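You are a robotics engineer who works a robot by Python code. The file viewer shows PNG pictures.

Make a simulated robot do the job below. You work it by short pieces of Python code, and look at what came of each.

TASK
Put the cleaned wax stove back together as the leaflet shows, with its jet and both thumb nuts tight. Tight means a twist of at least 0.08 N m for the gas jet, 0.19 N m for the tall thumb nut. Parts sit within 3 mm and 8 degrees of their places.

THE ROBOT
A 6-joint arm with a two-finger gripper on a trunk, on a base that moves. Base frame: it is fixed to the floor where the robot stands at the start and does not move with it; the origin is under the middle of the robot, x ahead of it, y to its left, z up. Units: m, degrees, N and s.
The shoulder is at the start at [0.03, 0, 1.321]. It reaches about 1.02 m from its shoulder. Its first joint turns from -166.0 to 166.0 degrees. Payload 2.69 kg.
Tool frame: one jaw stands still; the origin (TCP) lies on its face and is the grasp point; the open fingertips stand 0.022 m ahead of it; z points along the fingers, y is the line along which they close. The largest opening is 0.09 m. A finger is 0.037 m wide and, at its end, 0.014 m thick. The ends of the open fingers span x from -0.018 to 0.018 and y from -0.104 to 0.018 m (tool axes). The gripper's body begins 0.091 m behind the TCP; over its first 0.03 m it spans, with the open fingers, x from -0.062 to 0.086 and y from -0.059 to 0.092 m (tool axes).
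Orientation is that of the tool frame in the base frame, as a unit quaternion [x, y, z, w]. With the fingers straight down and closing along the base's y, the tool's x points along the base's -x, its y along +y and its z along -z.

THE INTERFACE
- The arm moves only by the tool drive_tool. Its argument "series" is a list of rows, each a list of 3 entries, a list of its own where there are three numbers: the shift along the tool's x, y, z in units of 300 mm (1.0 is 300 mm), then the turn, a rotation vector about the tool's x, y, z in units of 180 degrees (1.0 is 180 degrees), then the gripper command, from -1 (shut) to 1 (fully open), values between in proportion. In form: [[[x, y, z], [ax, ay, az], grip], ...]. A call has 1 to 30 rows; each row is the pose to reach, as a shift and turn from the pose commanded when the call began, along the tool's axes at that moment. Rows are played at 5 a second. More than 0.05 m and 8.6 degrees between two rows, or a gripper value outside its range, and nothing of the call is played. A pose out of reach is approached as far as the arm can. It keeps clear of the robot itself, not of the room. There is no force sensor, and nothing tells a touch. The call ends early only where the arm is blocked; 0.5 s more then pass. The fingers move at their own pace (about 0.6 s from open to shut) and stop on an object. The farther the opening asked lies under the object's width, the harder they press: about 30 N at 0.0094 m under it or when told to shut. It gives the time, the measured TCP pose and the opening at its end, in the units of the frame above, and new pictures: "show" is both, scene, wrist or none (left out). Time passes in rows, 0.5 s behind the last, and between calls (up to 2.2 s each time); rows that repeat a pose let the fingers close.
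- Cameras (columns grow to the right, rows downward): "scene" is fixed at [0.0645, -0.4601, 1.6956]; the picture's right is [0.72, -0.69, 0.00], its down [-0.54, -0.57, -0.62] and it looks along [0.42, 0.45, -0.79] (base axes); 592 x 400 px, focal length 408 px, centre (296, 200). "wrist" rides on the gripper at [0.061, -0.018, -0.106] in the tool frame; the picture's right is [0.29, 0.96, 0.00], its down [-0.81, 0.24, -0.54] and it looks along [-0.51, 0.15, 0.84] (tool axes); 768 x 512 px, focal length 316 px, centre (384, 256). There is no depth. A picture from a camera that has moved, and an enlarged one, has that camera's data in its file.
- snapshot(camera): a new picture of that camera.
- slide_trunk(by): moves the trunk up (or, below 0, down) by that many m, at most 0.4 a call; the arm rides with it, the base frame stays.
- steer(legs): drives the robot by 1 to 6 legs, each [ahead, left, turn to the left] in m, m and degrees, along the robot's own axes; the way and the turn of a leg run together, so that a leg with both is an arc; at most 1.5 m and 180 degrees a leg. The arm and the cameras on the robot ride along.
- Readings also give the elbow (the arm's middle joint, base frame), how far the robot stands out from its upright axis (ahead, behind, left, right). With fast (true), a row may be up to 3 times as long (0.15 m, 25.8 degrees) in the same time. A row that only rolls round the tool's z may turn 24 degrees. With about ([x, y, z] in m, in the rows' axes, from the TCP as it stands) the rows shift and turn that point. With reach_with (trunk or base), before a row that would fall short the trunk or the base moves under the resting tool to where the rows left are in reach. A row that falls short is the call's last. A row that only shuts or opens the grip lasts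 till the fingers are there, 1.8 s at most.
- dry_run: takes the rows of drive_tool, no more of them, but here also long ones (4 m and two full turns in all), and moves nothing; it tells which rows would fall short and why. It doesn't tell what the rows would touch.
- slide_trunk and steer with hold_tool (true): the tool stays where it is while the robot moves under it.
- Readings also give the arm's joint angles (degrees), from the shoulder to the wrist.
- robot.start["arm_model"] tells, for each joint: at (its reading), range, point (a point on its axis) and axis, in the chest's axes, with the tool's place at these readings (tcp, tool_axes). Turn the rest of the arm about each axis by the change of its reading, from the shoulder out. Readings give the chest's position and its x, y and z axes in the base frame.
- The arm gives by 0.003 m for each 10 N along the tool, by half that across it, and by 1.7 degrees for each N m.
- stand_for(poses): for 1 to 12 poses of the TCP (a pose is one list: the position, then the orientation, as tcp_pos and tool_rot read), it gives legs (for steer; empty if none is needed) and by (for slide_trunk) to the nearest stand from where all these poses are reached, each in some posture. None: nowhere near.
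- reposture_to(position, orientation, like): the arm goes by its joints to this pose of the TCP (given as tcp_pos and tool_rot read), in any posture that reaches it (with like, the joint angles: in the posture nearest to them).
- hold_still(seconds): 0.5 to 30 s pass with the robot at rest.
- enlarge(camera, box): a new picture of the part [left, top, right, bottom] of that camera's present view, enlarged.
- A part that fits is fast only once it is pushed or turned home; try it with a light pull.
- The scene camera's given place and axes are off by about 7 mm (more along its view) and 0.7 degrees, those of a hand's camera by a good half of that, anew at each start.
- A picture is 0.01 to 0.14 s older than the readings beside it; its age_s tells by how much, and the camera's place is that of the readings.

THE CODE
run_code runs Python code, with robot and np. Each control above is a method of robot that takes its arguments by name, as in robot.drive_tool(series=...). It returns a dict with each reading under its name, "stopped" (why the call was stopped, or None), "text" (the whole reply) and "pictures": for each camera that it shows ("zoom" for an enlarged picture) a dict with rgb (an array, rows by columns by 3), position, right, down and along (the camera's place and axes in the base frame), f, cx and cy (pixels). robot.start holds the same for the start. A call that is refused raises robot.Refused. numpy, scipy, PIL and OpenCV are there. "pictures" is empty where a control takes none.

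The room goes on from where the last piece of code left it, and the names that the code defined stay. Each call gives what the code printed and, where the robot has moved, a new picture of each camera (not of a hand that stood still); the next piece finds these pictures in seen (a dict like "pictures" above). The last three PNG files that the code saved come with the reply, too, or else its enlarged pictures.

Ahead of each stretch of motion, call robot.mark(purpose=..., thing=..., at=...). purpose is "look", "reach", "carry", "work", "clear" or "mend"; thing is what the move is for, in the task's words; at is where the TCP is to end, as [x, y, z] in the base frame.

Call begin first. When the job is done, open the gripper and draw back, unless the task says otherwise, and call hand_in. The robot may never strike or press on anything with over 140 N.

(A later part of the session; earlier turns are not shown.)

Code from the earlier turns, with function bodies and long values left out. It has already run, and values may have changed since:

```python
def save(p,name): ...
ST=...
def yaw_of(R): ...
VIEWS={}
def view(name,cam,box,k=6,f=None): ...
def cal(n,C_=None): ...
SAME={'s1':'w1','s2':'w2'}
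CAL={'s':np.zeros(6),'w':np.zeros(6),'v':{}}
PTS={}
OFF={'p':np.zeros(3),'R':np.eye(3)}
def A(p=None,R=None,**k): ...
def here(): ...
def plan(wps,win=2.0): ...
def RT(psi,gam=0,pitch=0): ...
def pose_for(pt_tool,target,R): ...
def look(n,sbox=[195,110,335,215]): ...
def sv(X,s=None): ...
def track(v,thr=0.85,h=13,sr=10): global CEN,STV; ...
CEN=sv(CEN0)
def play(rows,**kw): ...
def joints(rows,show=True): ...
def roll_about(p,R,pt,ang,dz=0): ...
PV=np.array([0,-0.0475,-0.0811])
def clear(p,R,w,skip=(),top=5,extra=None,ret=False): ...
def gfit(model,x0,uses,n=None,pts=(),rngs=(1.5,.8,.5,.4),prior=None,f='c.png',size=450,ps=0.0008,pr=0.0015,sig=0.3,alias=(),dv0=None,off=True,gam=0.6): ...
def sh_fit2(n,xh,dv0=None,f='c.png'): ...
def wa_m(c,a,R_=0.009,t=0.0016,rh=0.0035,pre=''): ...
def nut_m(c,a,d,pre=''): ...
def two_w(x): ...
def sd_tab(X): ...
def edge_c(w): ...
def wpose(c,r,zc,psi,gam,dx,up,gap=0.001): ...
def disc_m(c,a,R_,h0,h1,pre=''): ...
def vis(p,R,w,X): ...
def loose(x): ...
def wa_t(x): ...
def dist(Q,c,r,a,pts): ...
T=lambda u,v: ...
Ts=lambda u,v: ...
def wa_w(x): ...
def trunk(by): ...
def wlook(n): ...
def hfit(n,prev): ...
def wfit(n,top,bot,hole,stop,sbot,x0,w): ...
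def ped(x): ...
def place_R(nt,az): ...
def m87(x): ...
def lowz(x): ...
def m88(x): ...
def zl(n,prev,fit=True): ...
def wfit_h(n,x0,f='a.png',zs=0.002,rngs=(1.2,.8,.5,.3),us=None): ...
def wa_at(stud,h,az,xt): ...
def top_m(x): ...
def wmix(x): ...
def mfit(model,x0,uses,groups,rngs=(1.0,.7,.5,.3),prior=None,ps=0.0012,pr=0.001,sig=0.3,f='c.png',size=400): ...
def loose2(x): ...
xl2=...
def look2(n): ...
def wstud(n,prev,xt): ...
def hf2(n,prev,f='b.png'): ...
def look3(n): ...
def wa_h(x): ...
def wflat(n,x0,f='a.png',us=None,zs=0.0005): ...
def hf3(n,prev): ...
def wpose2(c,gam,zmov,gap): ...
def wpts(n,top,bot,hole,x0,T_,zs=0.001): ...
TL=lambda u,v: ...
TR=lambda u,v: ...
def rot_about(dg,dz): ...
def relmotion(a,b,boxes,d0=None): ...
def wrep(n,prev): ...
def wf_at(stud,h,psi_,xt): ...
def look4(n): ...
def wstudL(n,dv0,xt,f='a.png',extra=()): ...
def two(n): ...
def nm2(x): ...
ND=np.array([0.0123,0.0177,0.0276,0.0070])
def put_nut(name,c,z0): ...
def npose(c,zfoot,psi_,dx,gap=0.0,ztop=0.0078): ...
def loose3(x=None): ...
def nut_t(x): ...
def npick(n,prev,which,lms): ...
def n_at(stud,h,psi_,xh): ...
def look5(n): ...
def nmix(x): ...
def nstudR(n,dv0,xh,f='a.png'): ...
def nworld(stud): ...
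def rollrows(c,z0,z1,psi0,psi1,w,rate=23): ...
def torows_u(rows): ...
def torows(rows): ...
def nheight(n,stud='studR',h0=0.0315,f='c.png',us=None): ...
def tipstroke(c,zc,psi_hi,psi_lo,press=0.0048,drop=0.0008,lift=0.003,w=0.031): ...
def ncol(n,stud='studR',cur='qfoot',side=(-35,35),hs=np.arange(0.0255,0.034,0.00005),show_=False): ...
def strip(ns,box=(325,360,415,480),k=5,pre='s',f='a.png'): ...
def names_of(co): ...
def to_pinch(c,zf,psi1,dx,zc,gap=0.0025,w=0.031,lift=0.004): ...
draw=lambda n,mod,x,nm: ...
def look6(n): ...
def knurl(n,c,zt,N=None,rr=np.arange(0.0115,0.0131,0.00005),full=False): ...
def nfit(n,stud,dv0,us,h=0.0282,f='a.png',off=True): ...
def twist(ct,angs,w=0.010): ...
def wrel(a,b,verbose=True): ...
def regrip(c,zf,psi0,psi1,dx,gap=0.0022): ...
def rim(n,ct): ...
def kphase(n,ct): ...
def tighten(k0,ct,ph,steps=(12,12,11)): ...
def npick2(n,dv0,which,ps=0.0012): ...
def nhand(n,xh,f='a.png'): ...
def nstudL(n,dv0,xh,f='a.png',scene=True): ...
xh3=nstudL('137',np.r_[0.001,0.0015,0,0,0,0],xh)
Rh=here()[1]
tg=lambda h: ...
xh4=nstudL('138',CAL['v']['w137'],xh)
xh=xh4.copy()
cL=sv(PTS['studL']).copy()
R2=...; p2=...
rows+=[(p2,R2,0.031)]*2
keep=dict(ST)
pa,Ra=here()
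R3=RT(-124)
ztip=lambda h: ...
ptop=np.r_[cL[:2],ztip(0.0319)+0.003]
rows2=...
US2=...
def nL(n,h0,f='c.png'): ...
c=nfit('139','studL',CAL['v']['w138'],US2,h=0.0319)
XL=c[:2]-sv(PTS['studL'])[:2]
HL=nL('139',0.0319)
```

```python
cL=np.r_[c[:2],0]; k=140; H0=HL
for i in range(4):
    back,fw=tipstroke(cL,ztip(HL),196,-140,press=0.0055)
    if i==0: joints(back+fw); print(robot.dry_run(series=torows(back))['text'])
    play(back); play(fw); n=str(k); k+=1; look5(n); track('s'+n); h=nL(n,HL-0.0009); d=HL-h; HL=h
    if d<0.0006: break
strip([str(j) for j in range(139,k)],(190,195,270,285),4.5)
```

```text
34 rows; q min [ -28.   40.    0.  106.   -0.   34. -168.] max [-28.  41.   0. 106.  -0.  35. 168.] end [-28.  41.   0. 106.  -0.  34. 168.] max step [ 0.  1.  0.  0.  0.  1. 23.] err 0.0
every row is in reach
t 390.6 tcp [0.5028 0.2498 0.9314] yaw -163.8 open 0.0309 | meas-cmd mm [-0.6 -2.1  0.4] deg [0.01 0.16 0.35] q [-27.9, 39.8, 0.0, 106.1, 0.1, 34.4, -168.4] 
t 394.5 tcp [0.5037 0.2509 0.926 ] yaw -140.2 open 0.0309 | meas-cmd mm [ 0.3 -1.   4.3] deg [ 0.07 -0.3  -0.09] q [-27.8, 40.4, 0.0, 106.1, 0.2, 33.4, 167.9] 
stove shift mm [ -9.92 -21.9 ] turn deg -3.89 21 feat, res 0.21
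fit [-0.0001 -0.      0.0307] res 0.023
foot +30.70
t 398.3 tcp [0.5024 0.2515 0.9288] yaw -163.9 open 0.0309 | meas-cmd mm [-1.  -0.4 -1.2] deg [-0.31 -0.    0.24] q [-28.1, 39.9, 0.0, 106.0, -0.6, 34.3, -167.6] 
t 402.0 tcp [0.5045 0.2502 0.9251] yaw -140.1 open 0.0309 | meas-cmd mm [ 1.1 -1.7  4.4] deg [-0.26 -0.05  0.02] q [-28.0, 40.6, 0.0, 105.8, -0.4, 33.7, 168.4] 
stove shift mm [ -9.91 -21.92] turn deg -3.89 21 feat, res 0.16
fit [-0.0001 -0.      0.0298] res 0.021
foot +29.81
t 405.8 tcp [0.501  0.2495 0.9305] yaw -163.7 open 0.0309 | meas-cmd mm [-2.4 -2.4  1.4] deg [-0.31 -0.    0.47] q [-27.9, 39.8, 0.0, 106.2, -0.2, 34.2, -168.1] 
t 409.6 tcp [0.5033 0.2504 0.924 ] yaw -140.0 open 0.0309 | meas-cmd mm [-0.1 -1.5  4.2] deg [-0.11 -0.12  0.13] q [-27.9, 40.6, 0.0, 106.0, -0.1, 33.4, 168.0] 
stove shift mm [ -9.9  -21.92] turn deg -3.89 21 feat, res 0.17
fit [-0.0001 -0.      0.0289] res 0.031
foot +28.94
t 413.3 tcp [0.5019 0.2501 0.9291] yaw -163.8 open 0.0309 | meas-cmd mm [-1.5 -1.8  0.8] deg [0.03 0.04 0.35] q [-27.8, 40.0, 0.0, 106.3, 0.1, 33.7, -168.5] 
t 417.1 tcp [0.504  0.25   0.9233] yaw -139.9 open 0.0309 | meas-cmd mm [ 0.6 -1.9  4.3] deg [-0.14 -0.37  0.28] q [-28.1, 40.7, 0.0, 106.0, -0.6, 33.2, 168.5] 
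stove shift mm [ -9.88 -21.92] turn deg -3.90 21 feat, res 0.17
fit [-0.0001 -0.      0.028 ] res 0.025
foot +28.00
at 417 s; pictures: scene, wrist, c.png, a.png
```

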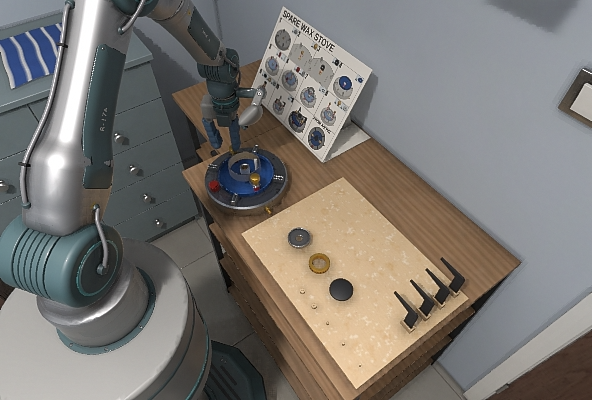

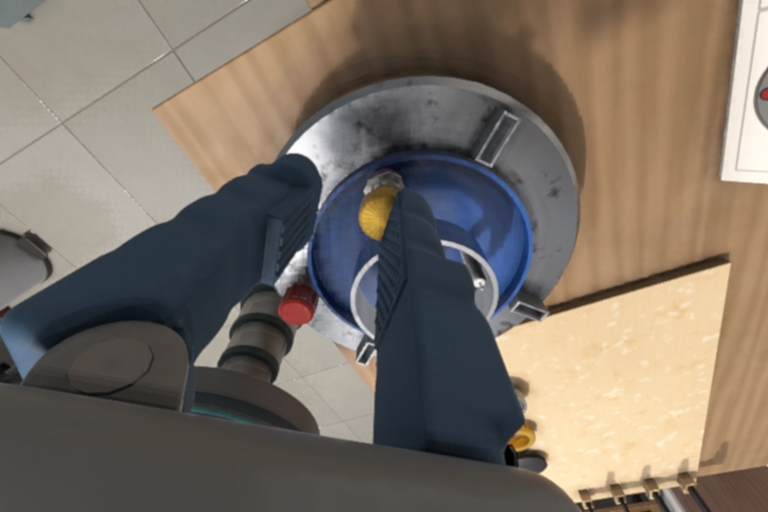

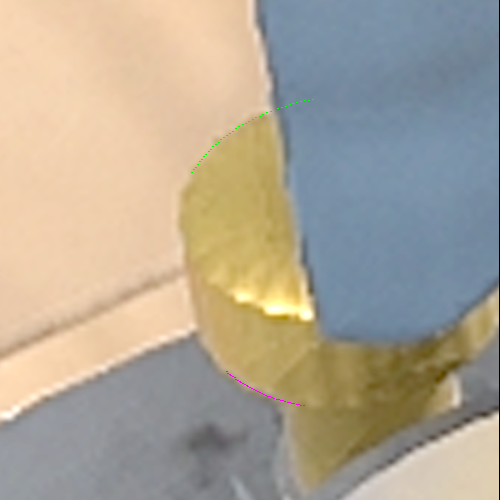

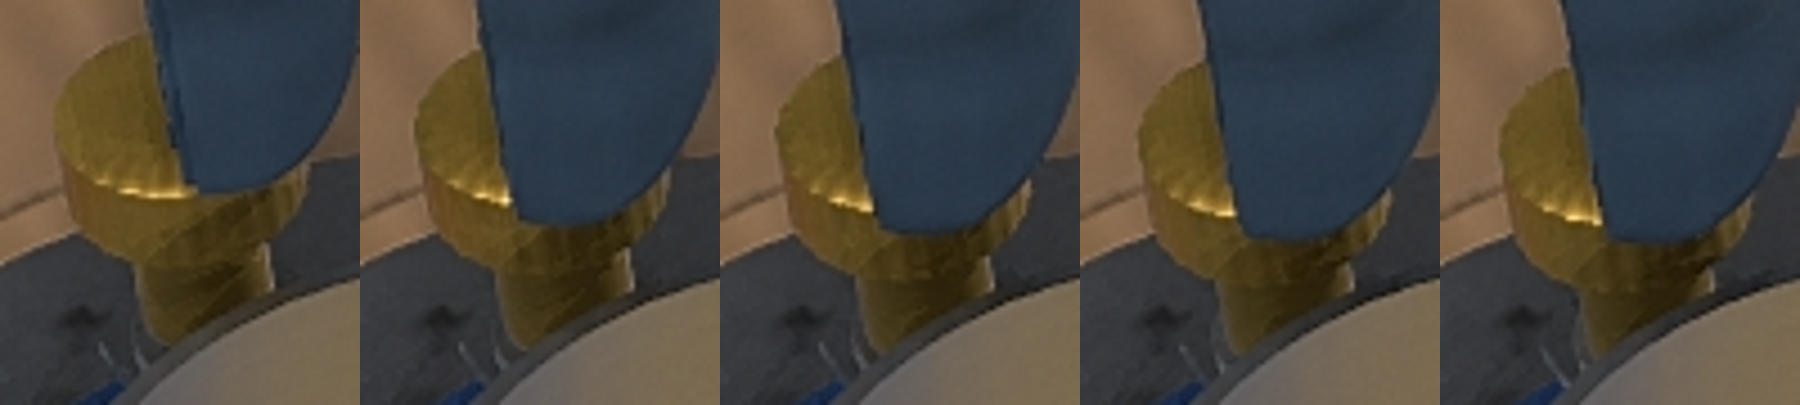

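```python
back,fw=tipstroke(cL,ztip(HL),-25,-89,press=0.0062,drop=0.0002)
play(back+fw); look5('144'); HL2=nL('144',HL-0.0001)
ZFL=CEN[2]+0.0279; put_nut('nutL',cL,ZFL)
rows,p1=to_pinch(cL,ZFL,-89,-0.0068,ztip(HL)); rows=[rows[0]]+rows[2:]
for r_ in rows: print(((r_[0]+OFF['p']-cL)*1e3).round(1),end=' '); clear(r_[0]+OFF['p'],OFF['R']@r_[1],0.031,top=2,skip=('studL',))
robot.mark(purpose='reach',thing='second thumb nut',at=[float(v) for v in p1])
play(rows); look(n:='145'); view('z145','wrist',[305,180,405,280],6); SAME['z145']='w145'; track('s145')
US3=[('z','qht',(0,180)),('z','qht',(180,360)),('z','qhb',(-50,50)),('w','r1',(-55,85)),('w','tbtop',(80,280)),('w','shtop',(140,200))]
c=nfit('145','studL',CAL['v']['w139'],US3,h=0.0279)
```

```text
t 420.1 tcp [0.5027 0.2501 0.9239] yaw -88.4 open 0.0309 | meas-cmd mm [-0.7 -1.8  6. ] deg [ 0.16 -0.54  0.76] q [-28.0, 40.7, 0.0, 106.2, 0.0, 32.9, 116.5] 
fit [-0.0001 -0.      0.0279] res 0.010
foot +27.89
[  0.    0.  928.2] nutL/fixed 7.5  ring/fixed 13.7
[  5.7   2.7 928.2] nutL/fixed 7.5  ring/fixed 15.7
[ 14.    6.7 926.8] nutL/fixed 6.7  ring/tip 18.1
[ 14.7   7.1 919. ] nutL/fixed 1.8  ring/tip 11.9
[ 14.7   7.1 910.6] nutL/fixed 1.8  ring/tip 6.7
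[ 14.7   7.1 905.9] nutL/fixed 1.8  ring/tip 5.1
t 421.6 tcp [0.5156 0.258  0.9068] yaw -89.0 open 0.0309 | meas-cmd mm [-2.4 -0.9  0.8] deg [-0.01 -0.22  0.12] q [-28.0, 43.8, 0.0, 103.0, -0.1, 33.2, 117.1] 
stove shift mm [ -9.86 -21.91] turn deg -3.92 22 feat, res 0.18
fit [-0.     -0.0001  0.0279] res 0.056 dv [ 0.88  0.69 -0.36] [-0.04 -0.03  0.03]
OFF [-1.08  0.01  0.34] [-0.08 -0.23  0.15]
head top in tool [ -7.81 -13.88   8.31] yaw -88.99
at 422 s; pictures: scene, wrist, c.png, a.png
```

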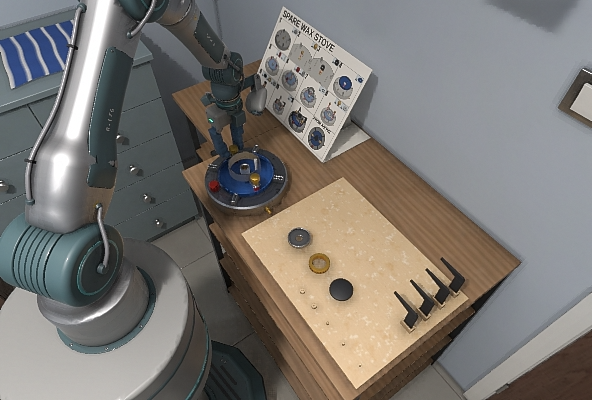

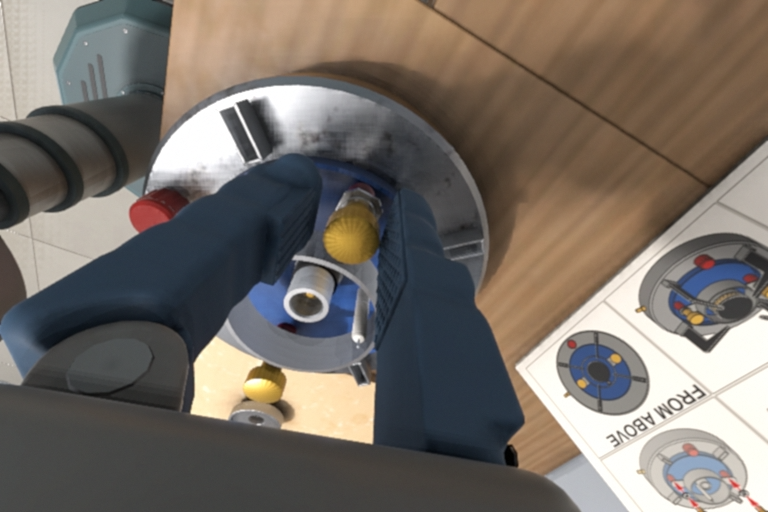

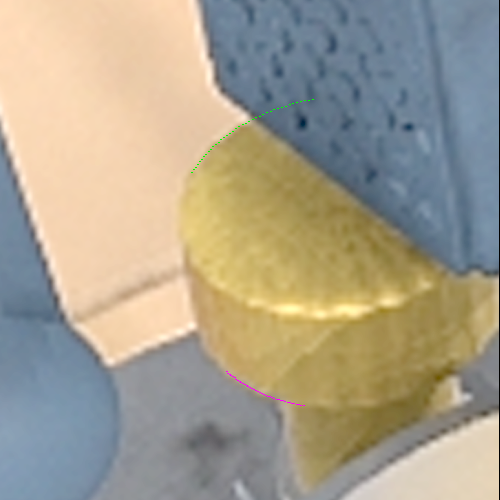

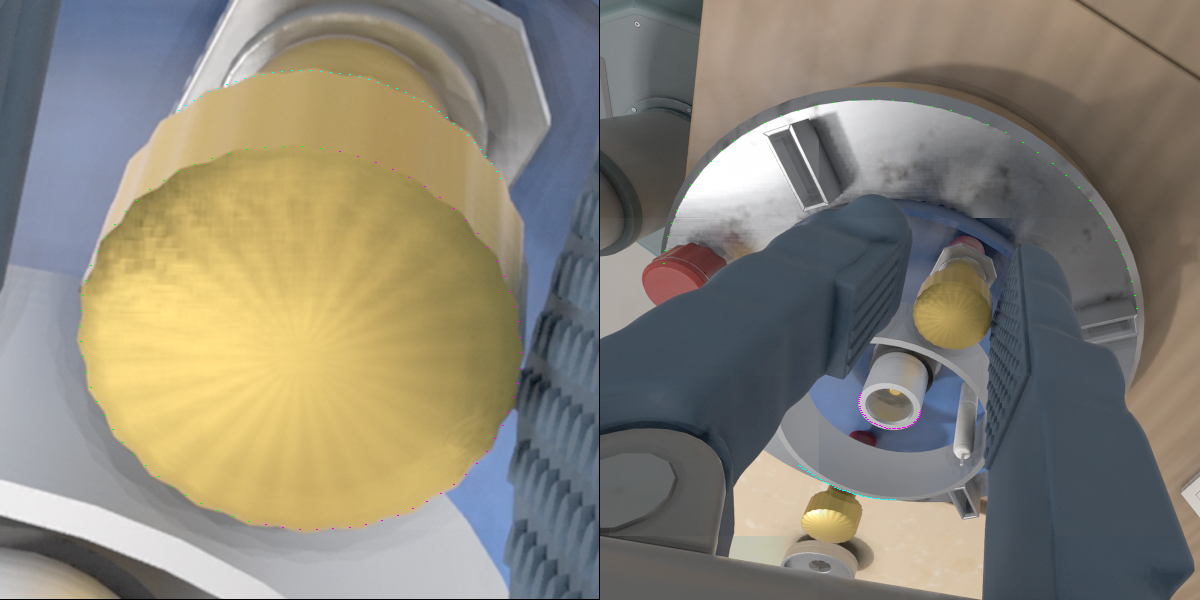

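```python
def look6(n): look(n); view('z'+n,'wrist',[305,180,405,280],6); SAME['z'+n]='w'+n
cT=c.copy(); OFF['p']=np.array([-0.0006,-0.0004,0.0004]); p2,R2=npose(cT,cT[2]-ND[2],-89,-0.0072,-0.0003); a=A(p2,R2)
robot.mark(purpose='work',thing='second thumb nut',at=[float(v) for v in p2])
play([(a['p'],a['R'],w_) for w_ in (0.031,0.0265,0.021,0.010,0.010)]); look6('146'); track('s146'); ct,ph=kphase('146',[-0.0074,-0.012,0.008])
n,ct,ph=tighten(147,ct,ph); strip(('146',n),(0,0,600,600),1.2,'z','b.png')
```

```text
t 422.9 tcp [0.514  0.2574 0.9055] yaw -89.0 open 0.0237 | meas-cmd mm [-1.7 -1.3 -0. ] deg [-0.4  -0.23  0.12] q [-28.1, 43.7, 0.0, 103.4, -0.5, 32.9, 117.6] 
stove shift mm [ -9.87 -21.9 ] turn deg -3.89 21 feat, res 0.17
146 centre [ -7.41 -12.04   8.  ] R 12.33 amp 0.124 phase 0.32
t 424.2 tcp [0.5167 0.2554 0.905 ] yaw -101.0 open 0.0237 | meas-cmd mm [-0.3 -0.6 -0.5] deg [-0.06 -0.07  0.11] q [-27.6, 43.7, 0.0, 103.3, 0.2, 32.9, 128.4] 
stove shift mm [ -9.87 -21.91] turn deg -3.90 21 feat, res 0.15
147 centre [ -7.39 -12.06   8.  ] R 12.35 amp 0.122 phase 0.19
   lag 0.1 of 12; stove turned -0.01
t 425.3 tcp [0.5162 0.2517 0.9058] yaw -112.8 open 0.0237 | meas-cmd mm [-1.5 -1.5  0.3] deg [ 0.05 -0.01  0.31] q [-27.3, 43.6, 0.0, 103.6, 0.3, 32.7, 139.9] 
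stove shift mm [ -9.86 -21.9 ] turn deg -3.91 22 feat, res 0.15
148 centre [ -7.39 -12.05   8.  ] R 12.35 amp 0.123 phase 0.16
   lag 0.0 of 12; stove turned -0.02
t 426.4 tcp [0.5155 0.2491 0.9049] yaw -124.1 open 0.0237 | meas-cmd mm [-2.4 -1.4 -0.6] deg [0.02 0.08 0.1 ] q [-27.0, 43.5, 0.0, 103.9, 0.3, 32.5, 150.8] 
stove shift mm [ -9.9  -21.91] turn deg -3.93 23 feat, res 0.22
149 centre [ -7.38 -12.03   8.  ] R 12.36 amp 0.126 phase 0.18
   lag -0.0 of 11; stove turned -0.02
at 426 s; pictures: scene, wrist, b.png
```

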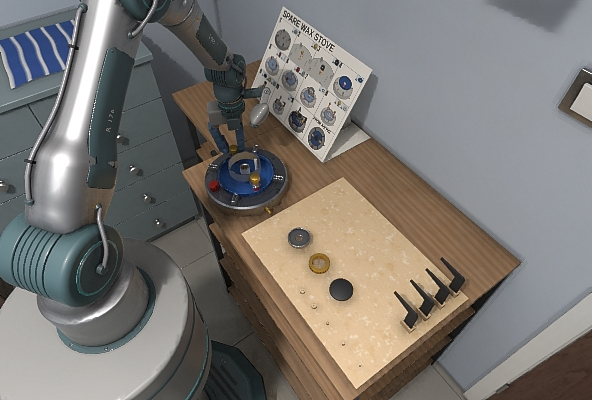

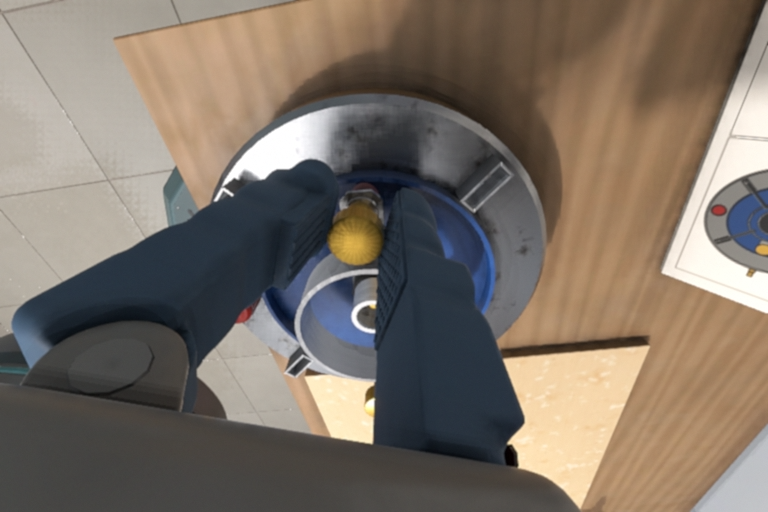

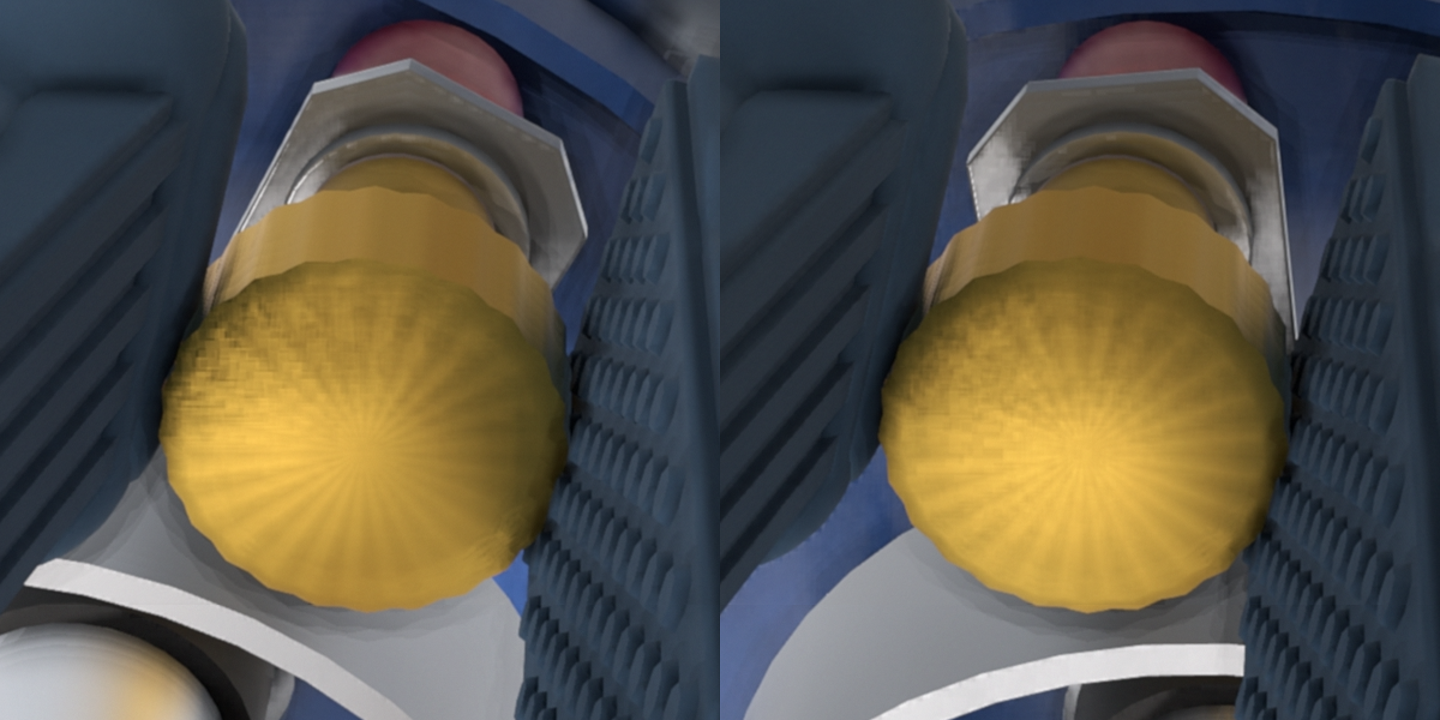

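```python
def release_meas(n,m,ct,ph):
    CAL['v']['w'+n]=CAL['v']['w145']; play([(ST['p'],ST['R'],0.031)]*2); look6(m); wrel('w'+n,'w'+m); c2,p2=kphase(m,ct); print('knurl spring %.2f'%((ph-p2+7.5)%15-7.5)); track('s'+m)
release_meas('149','150',ct,ph)
cT=np.r_[sv(PTS['studL'])[:2]+[0,-0.0001],CEN[2]+0.0278+ND[2]]
play(regrip(cT,cT[2]-ND[2],-124,-89,-0.0072)); look6('151'); track('s151'); ct,ph=kphase('151',[-0.0074,-0.012,0.008])
n,ct,ph=tighten(152,ct,ph); strip(('151',n),(0,0,600,600),1.2,'z','b.png')
```

```text
t 427.3 tcp [0.5171 0.2472 0.9051] yaw -124.1 open 0.0306 | meas-cmd mm [-0.8 -3.3 -0.4] deg [-0.09  0.03  0.1 ] q [-27.0, 43.4, 0.0, 103.9, 0.2, 32.7, 150.9] 
41 pts res 0.17 shift in tool mm [-0.87  1.06 -0.4 ] turn about tool axes deg [-0.053 -0.065  0.155]
150 centre [ -7.35 -11.64   8.  ] R 12.29 amp 0.016 phase 0.31
knurl spring -0.13
stove shift mm [ -9.9  -21.92] turn deg -3.92 22 feat, res 0.17
t 430.5 tcp [0.5148 0.2578 0.9059] yaw -89.1 open 0.0231 | meas-cmd mm [-0.8 -0.9  0.5] deg [-0.24 -0.39  0.04] q [-28.0, 43.6, 0.0, 103.6, -0.4, 32.7, 117.5] 
stove shift mm [ -9.95 -21.84] turn deg -3.79 21 feat, res 0.22
151 centre [ -6.45 -11.99   8.  ] R 12.28 amp 0.125 phase 5.07
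t 431.6 tcp [0.5152 0.2537 0.9058] yaw -100.7 open 0.0231 | meas-cmd mm [-1.6 -2.3  0.4] deg [-0.15 -0.14  0.44] q [-27.6, 43.7, 0.0, 103.4, 0.1, 32.9, 128.1] 
stove shift mm [ -9.91 -21.78] turn deg -3.84 21 feat, res 0.19
152 centre [ -6.41 -11.99   8.  ] R 12.29 amp 0.123 phase 4.68
   lag 0.4 of 12; stove turned -0.05
t 432.6 tcp [0.5155 0.2507 0.907 ] yaw -112.6 open 0.0231 | meas-cmd mm [-1.8 -2.6  1.6] deg [-0.05 -0.07  0.56] q [-27.3, 43.6, 0.0, 103.6, 0.1, 32.8, 139.9] 
stove shift mm [ -9.8  -21.92] turn deg -3.90 22 feat, res 0.18
153 centre [ -6.42 -11.96   8.  ] R 12.29 amp 0.123 phase 4.69
   lag -0.0 of 12; stove turned -0.06
t 433.6 tcp [0.5153 0.2484 0.9067] yaw -123.7 open 0.0231 | meas-cmd mm [-2.  -2.3  1.3] deg [-0.03 -0.07  0.46] q [-27.0, 43.4, 0.0, 103.9, 0.2, 32.6, 150.6] 
stove shift mm [ -9.82 -21.89] turn deg -3.90 22 feat, res 0.17
154 centre [ -6.25 -11.98   8.  ] R 12.30 amp 0.125 phase 3.84
   lag 0.9 of 11; stove turned -0.00
at 434 s; pictures: scene, wrist, b.png
```

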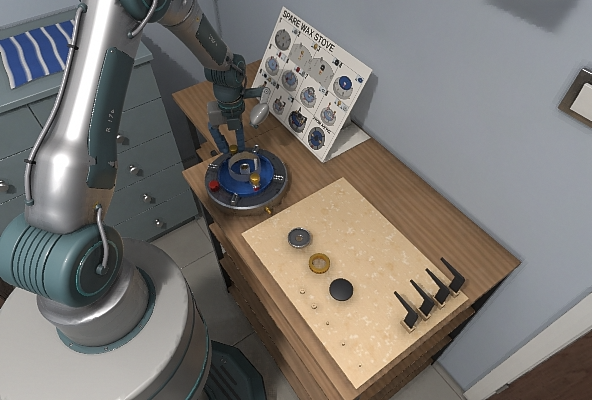

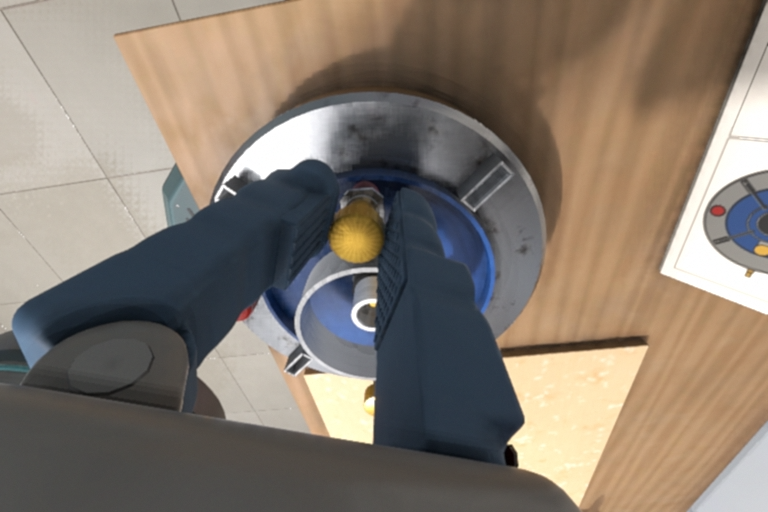

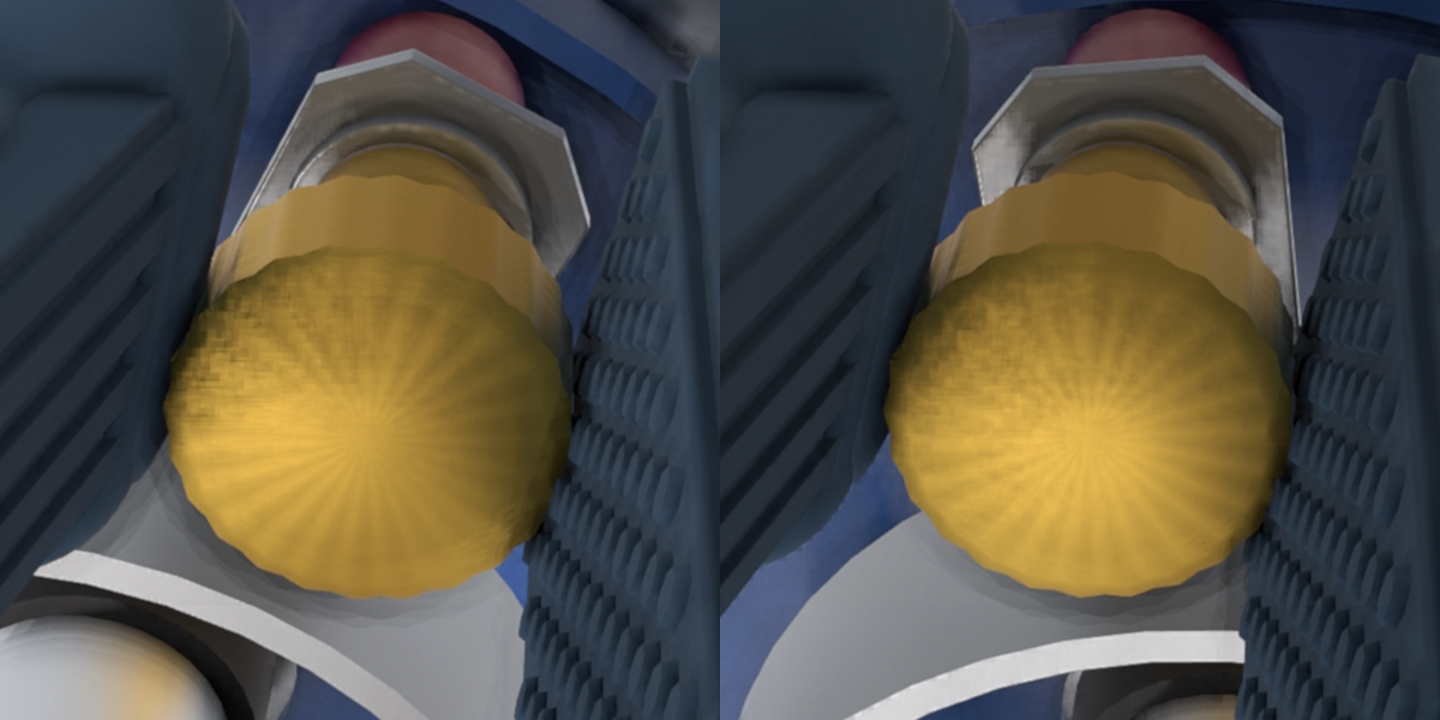

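```python
release_meas('154','155',ct,ph)
for n_ in range(146,156): CAL['v']['w%d'%n_]=CAL['v']['w145']
for a_,b_ in (('146','151'),('147','152'),('148','153'),('149','154'),('150','155')):
    print(a_,b_,'cmd turn %.2f'%(yaw_of(VIEWS['w'+a_]['cmd'][1])-yaw_of(VIEWS['w'+b_]['cmd'][1])),end=' '); wrel('w'+a_,'w'+b_)
save(VIEWS['z155'],'a.png')
```

```text
t 434.3 tcp [0.5174 0.2486 0.9059] yaw -123.8 open 0.031 | meas-cmd mm [ 0.1 -2.1  0.5] deg [-0.19 -0.03  0.35] q [-27.0, 43.6, 0.0, 103.7, 0.1, 32.7, 150.8] 
43 pts res 0.17 shift in tool mm [0.34 1.01 0.29] turn about tool axes deg [ 0.027 -0.09   0.208]
155 centre [ -6.83 -13.09   8.  ] R 12.34 amp 0.123 phase 3.93
knurl spring -0.09
stove shift mm [ -9.84 -21.93] turn deg -3.94 22 feat, res 0.21
146 151 cmd turn 0.00 134 pts res 0.20 shift in tool mm [-0.55 -0.11 -0.66] turn about tool axes deg [-0.129  0.075  0.112]
147 152 cmd turn 0.00 103 pts res 0.22 shift in tool mm [-0.24 -0.17 -0.39] turn about tool axes deg [-0.075 -0.038 -0.534]
148 153 cmd turn 0.00 58 pts res 0.18 shift in tool mm [-0.51 -0.1  -0.43] turn about tool axes deg [-0.077 -0.049 -0.433]
149 154 cmd turn 0.00 42 pts res 0.18 shift in tool mm [-0.7  -0.08 -0.39] turn about tool axes deg [-0.034 -0.054 -0.315]
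150 155 cmd turn 0.00 41 pts res 0.22 shift in tool mm [ 0.4  -0.09  0.63] turn about tool axes deg [-0.003 -0.048 -0.271]
at 434 s; pictures: scene, wrist, a.png
```

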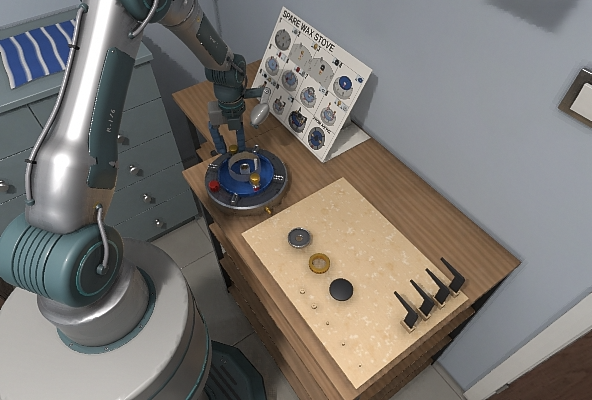

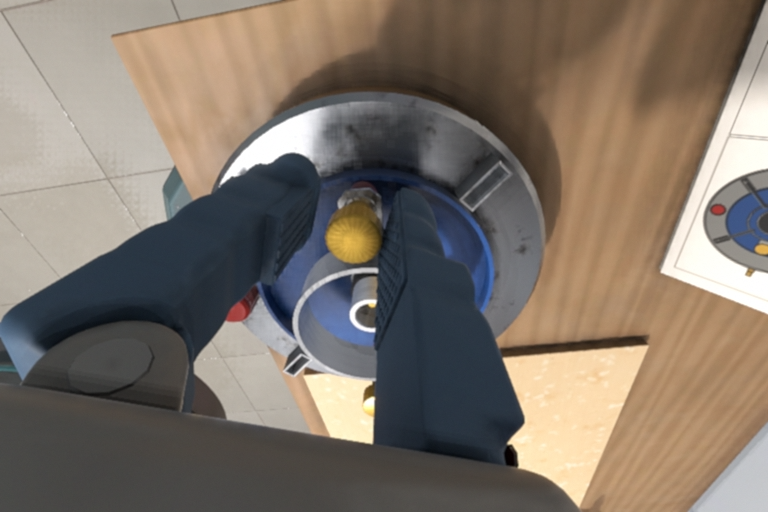

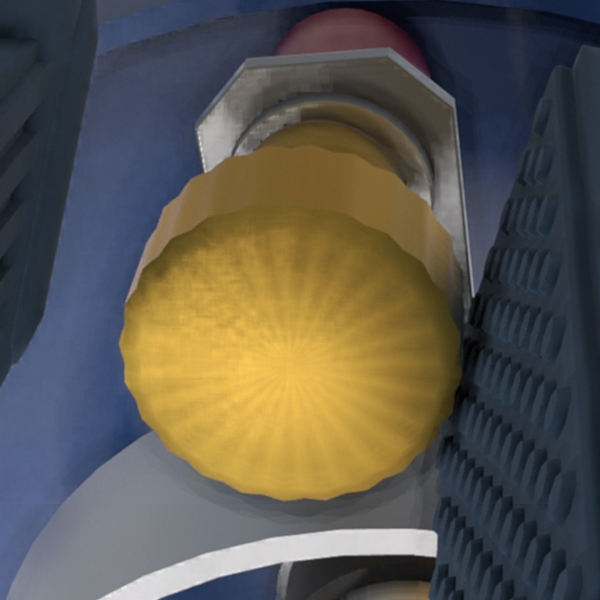

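```python
cT=np.r_[sv(PTS['studL'])[:2]+[0,-0.0001],CEN[2]+0.0278+ND[2]]
play(regrip(cT,cT[2]-ND[2],-124,-89,-0.0072)); look6('156'); track('s156'); ct,ph=kphase('156',[-0.007,-0.012,0.008])
n,ct,ph=tighten(157,ct,ph); strip(('156',n),(0,0,600,600),1.2,'z','b.png')
for n_ in range(156,int(n)+1):
    CAL['v']['w%d'%n_]=CAL['v']['w145']; print(n_-10,n_,end=' '); wrel('w%d'%(n_-10),'w%d'%n_)
```

```text
t 437.5 tcp [0.5145 0.2561 0.905 ] yaw -89.4 open 0.0233 | meas-cmd mm [-1.2 -2.6 -0.4] deg [-0.16 -0.47 -0.2 ] q [-28.0, 43.6, 0.0, 103.8, -0.3, 32.2, 117.5] 
stove shift mm [ -9.82 -21.92] turn deg -3.93 21 feat, res 0.19
156 centre [ -6.68 -12.01   8.  ] R 12.37 amp 0.125 phase 8.34
t 438.6 tcp [0.5162 0.2534 0.9059] yaw -100.7 open 0.0233 | meas-cmd mm [-0.7 -2.6  0.5] deg [ 0.08 -0.24  0.44] q [-27.5, 43.6, 0.0, 103.8, 0.3, 32.4, 128.0] 
stove shift mm [ -9.79 -21.89] turn deg -3.90 22 feat, res 0.19
157 centre [ -6.51 -12.06   8.  ] R 12.38 amp 0.126 phase 6.39
   lag 1.9 of 12; stove turned 0.03
t 439.7 tcp [0.5163 0.2502 0.9065] yaw -112.8 open 0.0232 | meas-cmd mm [-1.1 -3.   1.1] deg [-0.14 -0.13  0.31] q [-27.2, 43.6, 0.0, 103.8, 0.0, 32.6, 140.1] 
stove shift mm [ -9.8  -21.92] turn deg -3.93 21 feat, res 0.19
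158 centre [ -5.68 -11.98   8.  ] R 12.36 amp 0.123 phase 11.33
   lag 10.1 of 12; stove turned -0.03
146 156 131 pts res 0.31 shift in tool mm [-1.06 -0.09  0.41] turn about tool axes deg [-0.315  0.246  0.318]
147 157 105 pts res 0.20 shift in tool mm [-0.04  0.49  0.03] turn about tool axes deg [-0.024  0.035 -0.268]
148 158 48 pts res 0.35 shift in tool mm [-1.84 -0.13  0.27] turn about tool axes deg [-0.084 -0.03  -0.059]
at 440 s; pictures: scene, wrist, b.png
```

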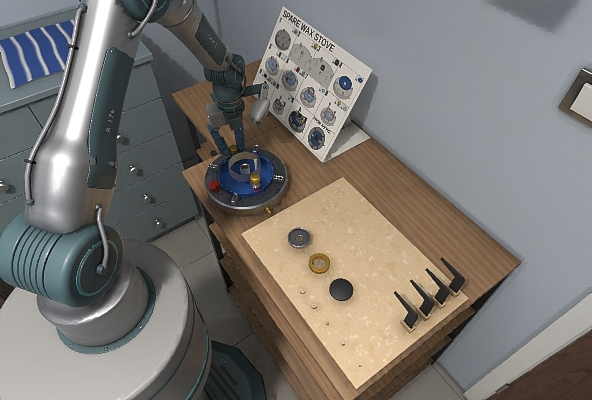

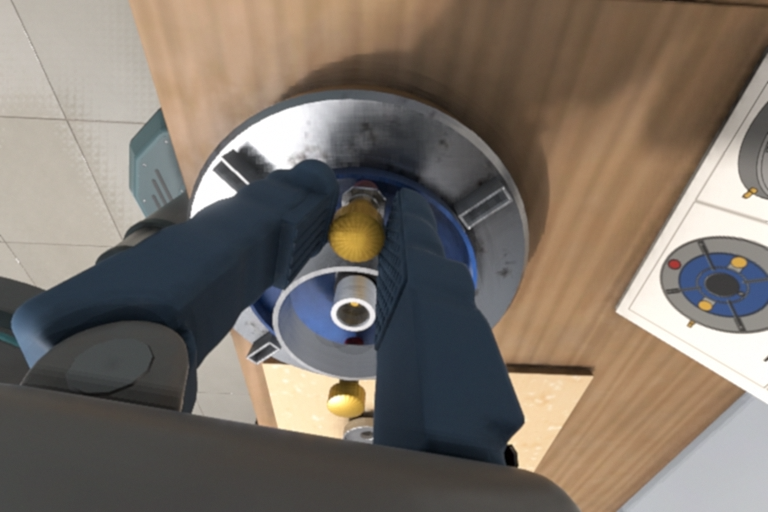

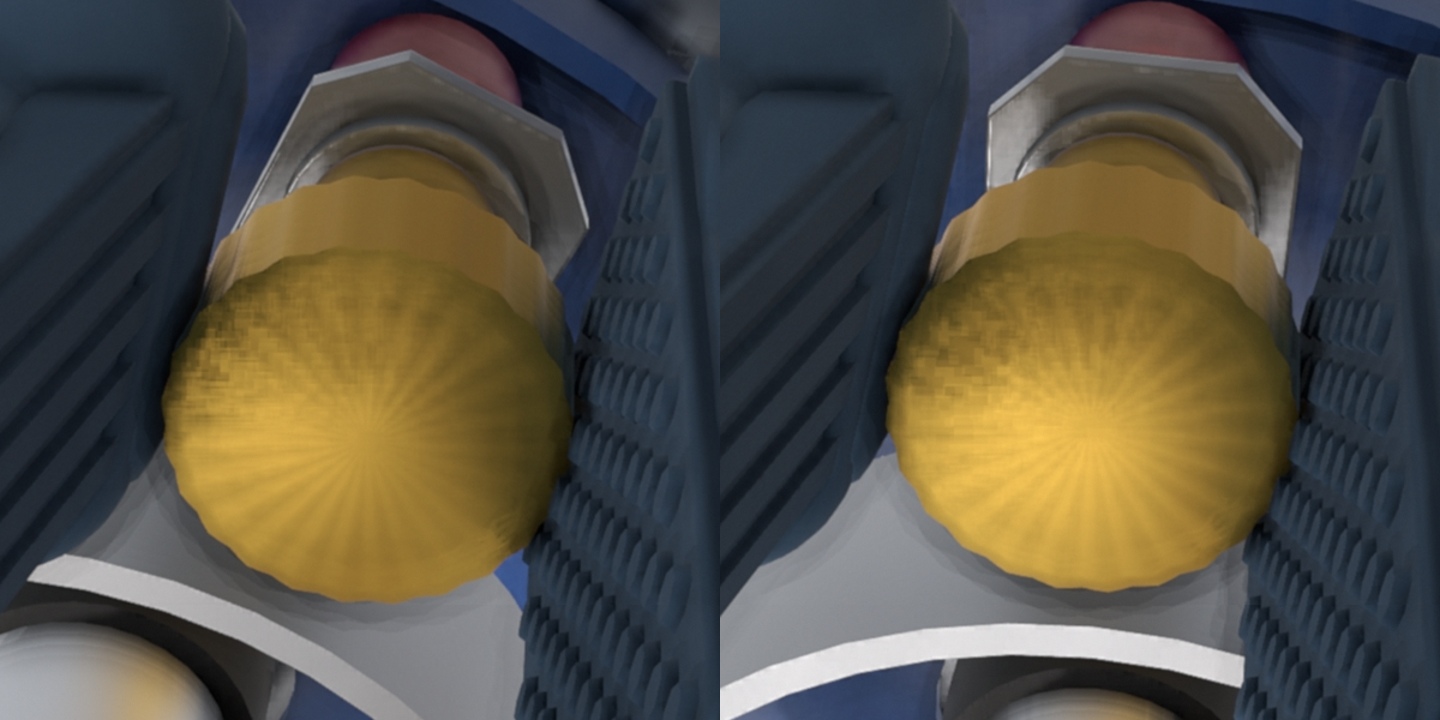

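```python
def head_in_tool(n,x0):
    x=gfit(nut_t,x0,[('t:z'+n,'ht',(110,250)),('t:z'+n,'ht',(-60,60)),('t:z'+n,'hb',(-50,50))],None,rngs=(2,1.2,.8,.5,.4),f=None,prior=lambda x:x[3:]/0.003); return x
x0=head_in_tool('158',np.array([-0.0057,-0.012,0.0356,0,0]))
p0=ST['p'].copy(); robot.mark(purpose='look',thing='second thumb nut',at=[float(v) for v in here()[0]])
play([(p0-[0,0,d],ST['R'],0.010) for d in (0.003,0.0065)]); look6('159'); x1=head_in_tool('159',x0); CAL['v']['w159']=CAL['v']['w145']; wrel('w158','w159'); print((x1-x0)[:3]*1e3)
```

```text
fit [-0.0062 -0.0126  0.0344 -0.0001  0.0002] res 0.050
t 440.2 tcp [0.5163 0.2502 0.9065] yaw -113.2 open 0.0232 | meas-cmd mm [-1.1 -3.   7.6] deg [-0.11  0.03 -0.01] q [-27.3, 43.8, 0.0, 103.4, 0.1, 32.8, 140.3] 
fit [-0.0051 -0.012   0.0347 -0.0001  0.0003] res 0.050
53 pts res 0.11 shift in tool mm [-0.06 -0.02 -0.06] turn about tool axes deg [ 0.033 -0.025  0.338]
[1.013  0.5951 0.2937]
at 440 s; pictures: scene, wrist, 4332_zoom.png, 4334_zoom.png, 4335_zoom.png
```

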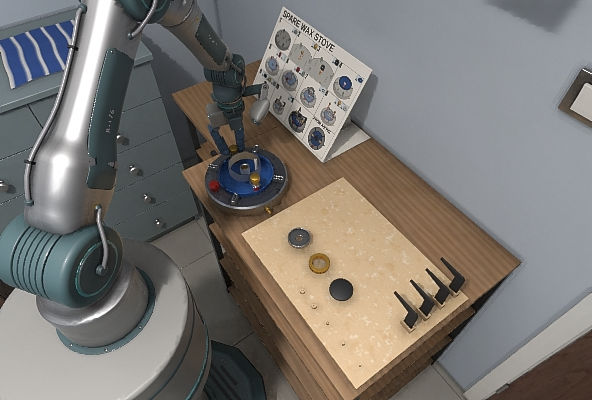

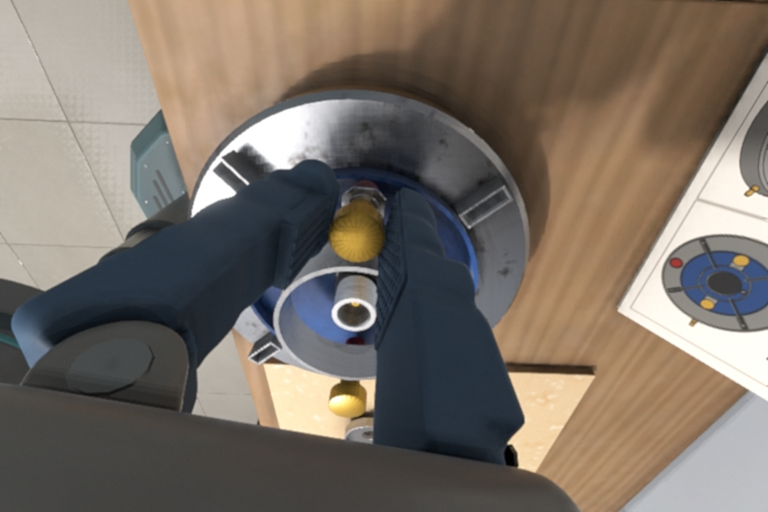

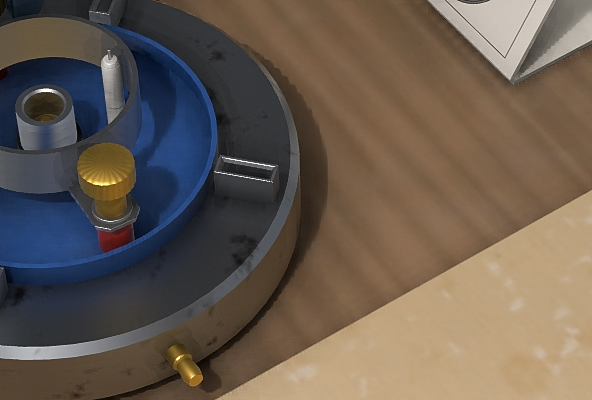

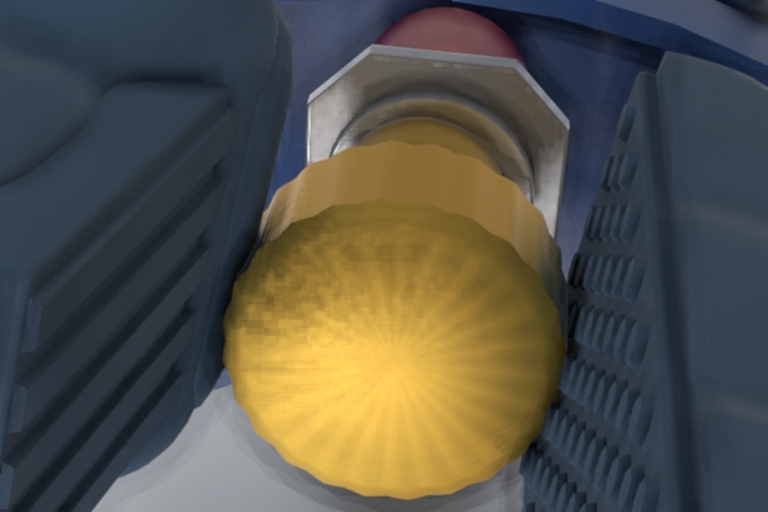

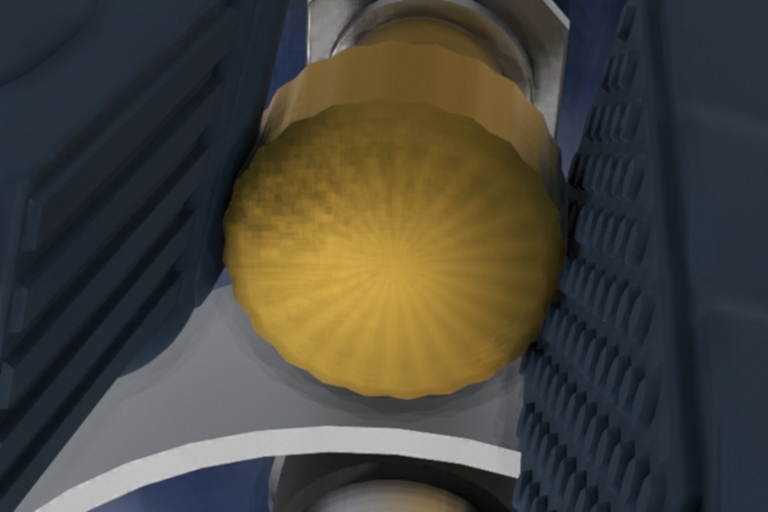

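```python
play([(p0-[0,0,d],ST['R'],0.010) for d in (0.0105,)]); look6('160'); x2=head_in_tool('160',x1); CAL['v']['w160']=CAL['v']['w145']; wrel('w159','w160'); print((x2-x1)[:3]*1e3); save(VIEWS['z160'],'a.png')
```

```text
t 440.6 tcp [0.5163 0.2502 0.9063] yaw -113.2 open 0.0232 | meas-cmd mm [-1.1 -3.  11.4] deg [-0.05  0.34 -0.01] q [-27.2, 44.1, 0.0, 103.0, 0.5, 33.3, 139.9] 
fit [-0.0052 -0.012   0.0346 -0.0002  0.0003] res 0.049
55 pts res 0.11 shift in tool mm [0.06 0.07 0.07] turn about tool axes deg [ 0.312 -0.037 -0.01 ]
[-0.0135 -0.0133 -0.0569]
at 441 s; pictures: scene, wrist, a.png
```

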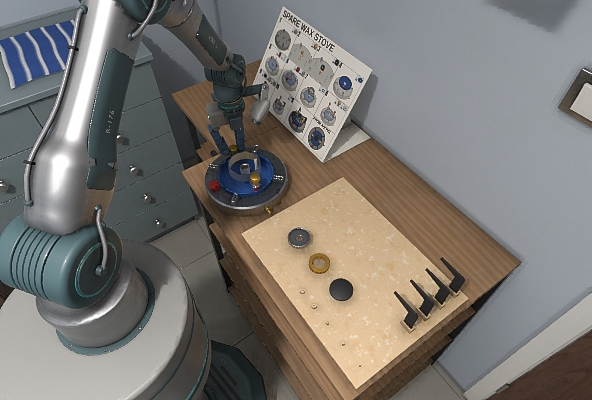

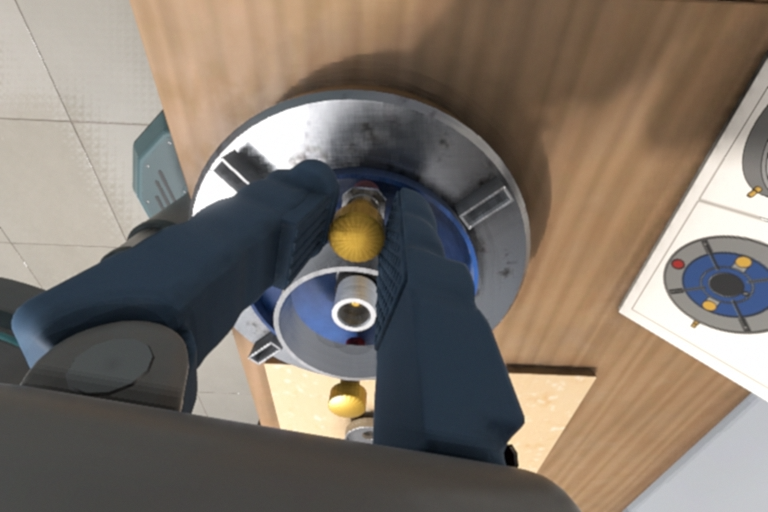

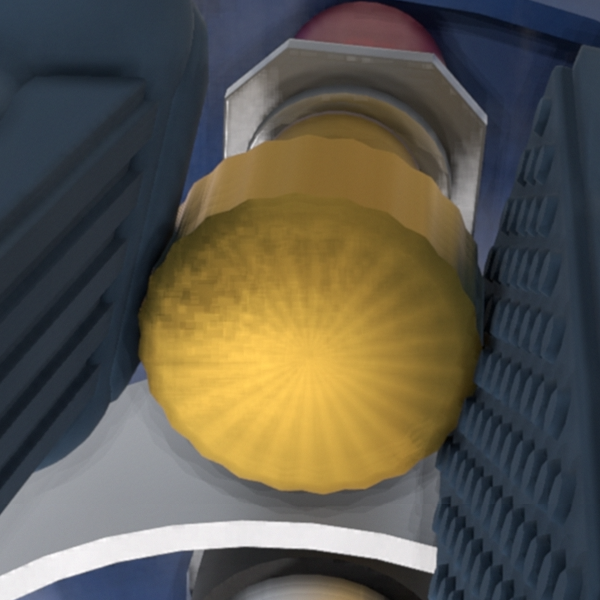

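```python
print(xl2,PV)
print([ (k_,np.asarray(v['rgb']).shape[:2]) for k_,v in VIEWS.items() if not (k_[0] in 'wsz' and k_[1:].isdigit())])
save(VIEWS['z51p'],'a.png')
```

```text
@lru_cache(None)
[ 0.3716 -0.1589  0.365  -0.2034  0.8196  0.0089  0.4633 -0.0519  0.0288  0.008   0.0181  0.4379 -0.2194  0.0275  0.0048  0.0106  0.4506 -0.1356  0.0179
  0.8235  0.8096] [ 0.     -0.0475 -0.0811]
[('v1', (512, 768)), ('w1full', (1536, 2304)), ('m0', (1680, 1860)), ('L', (1020, 840)), ('wz', (512, 768)), ('tmp', (1000, 1000)), ('tmp2', (630, 840)), ('w3j', (480, 768)), ('s3b', (270, 240)), ('L2', (1020, 840)), ('sref', (870, 840)), ('w11s', (1536, 2304)), ('w15z', (480, 480)), ('w17a', (480, 480)), ('w17b', (480, 480)), ('w18z', (480, 480)), ('w20z', (480, 480)), ('w21z', (480, 480)), ('w22z', (480, 480)), ('w23z', (480, 480)), ('w24z', (480, 480)), ('w25z', (480, 480)), ('w26z', (480, 480)), ('m1', (1680, 1860)), ('w27j', (510, 768)), ('w27w', (780, 768)), ('z37b', (300, 300)), ('w47x', (1536, 2304)), ('s47x', (630, 840)), ('s51b', (660, 840)), ('z51p', (900, 1200)), ('m2', (990, 900)), ('z60t', (480, 720)), ('m3', (210, 240)), ('s69a', (630, 840)), ('s76a', (630, 840)), ('m4', (600, 600)), ('L3', (660, 630)), ('m5', (600, 600)), ('m6', (300, 300)), ('s82a', (630, 840)), ('z86b', (840, 600)), ('y92', (480, 480)), ('y100', (360, 360)), ('s111a', (630, 840)), ('tmp3', (900, 900)), ('t137', (270, 360))]
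at 441 s; pictures: a.png
```

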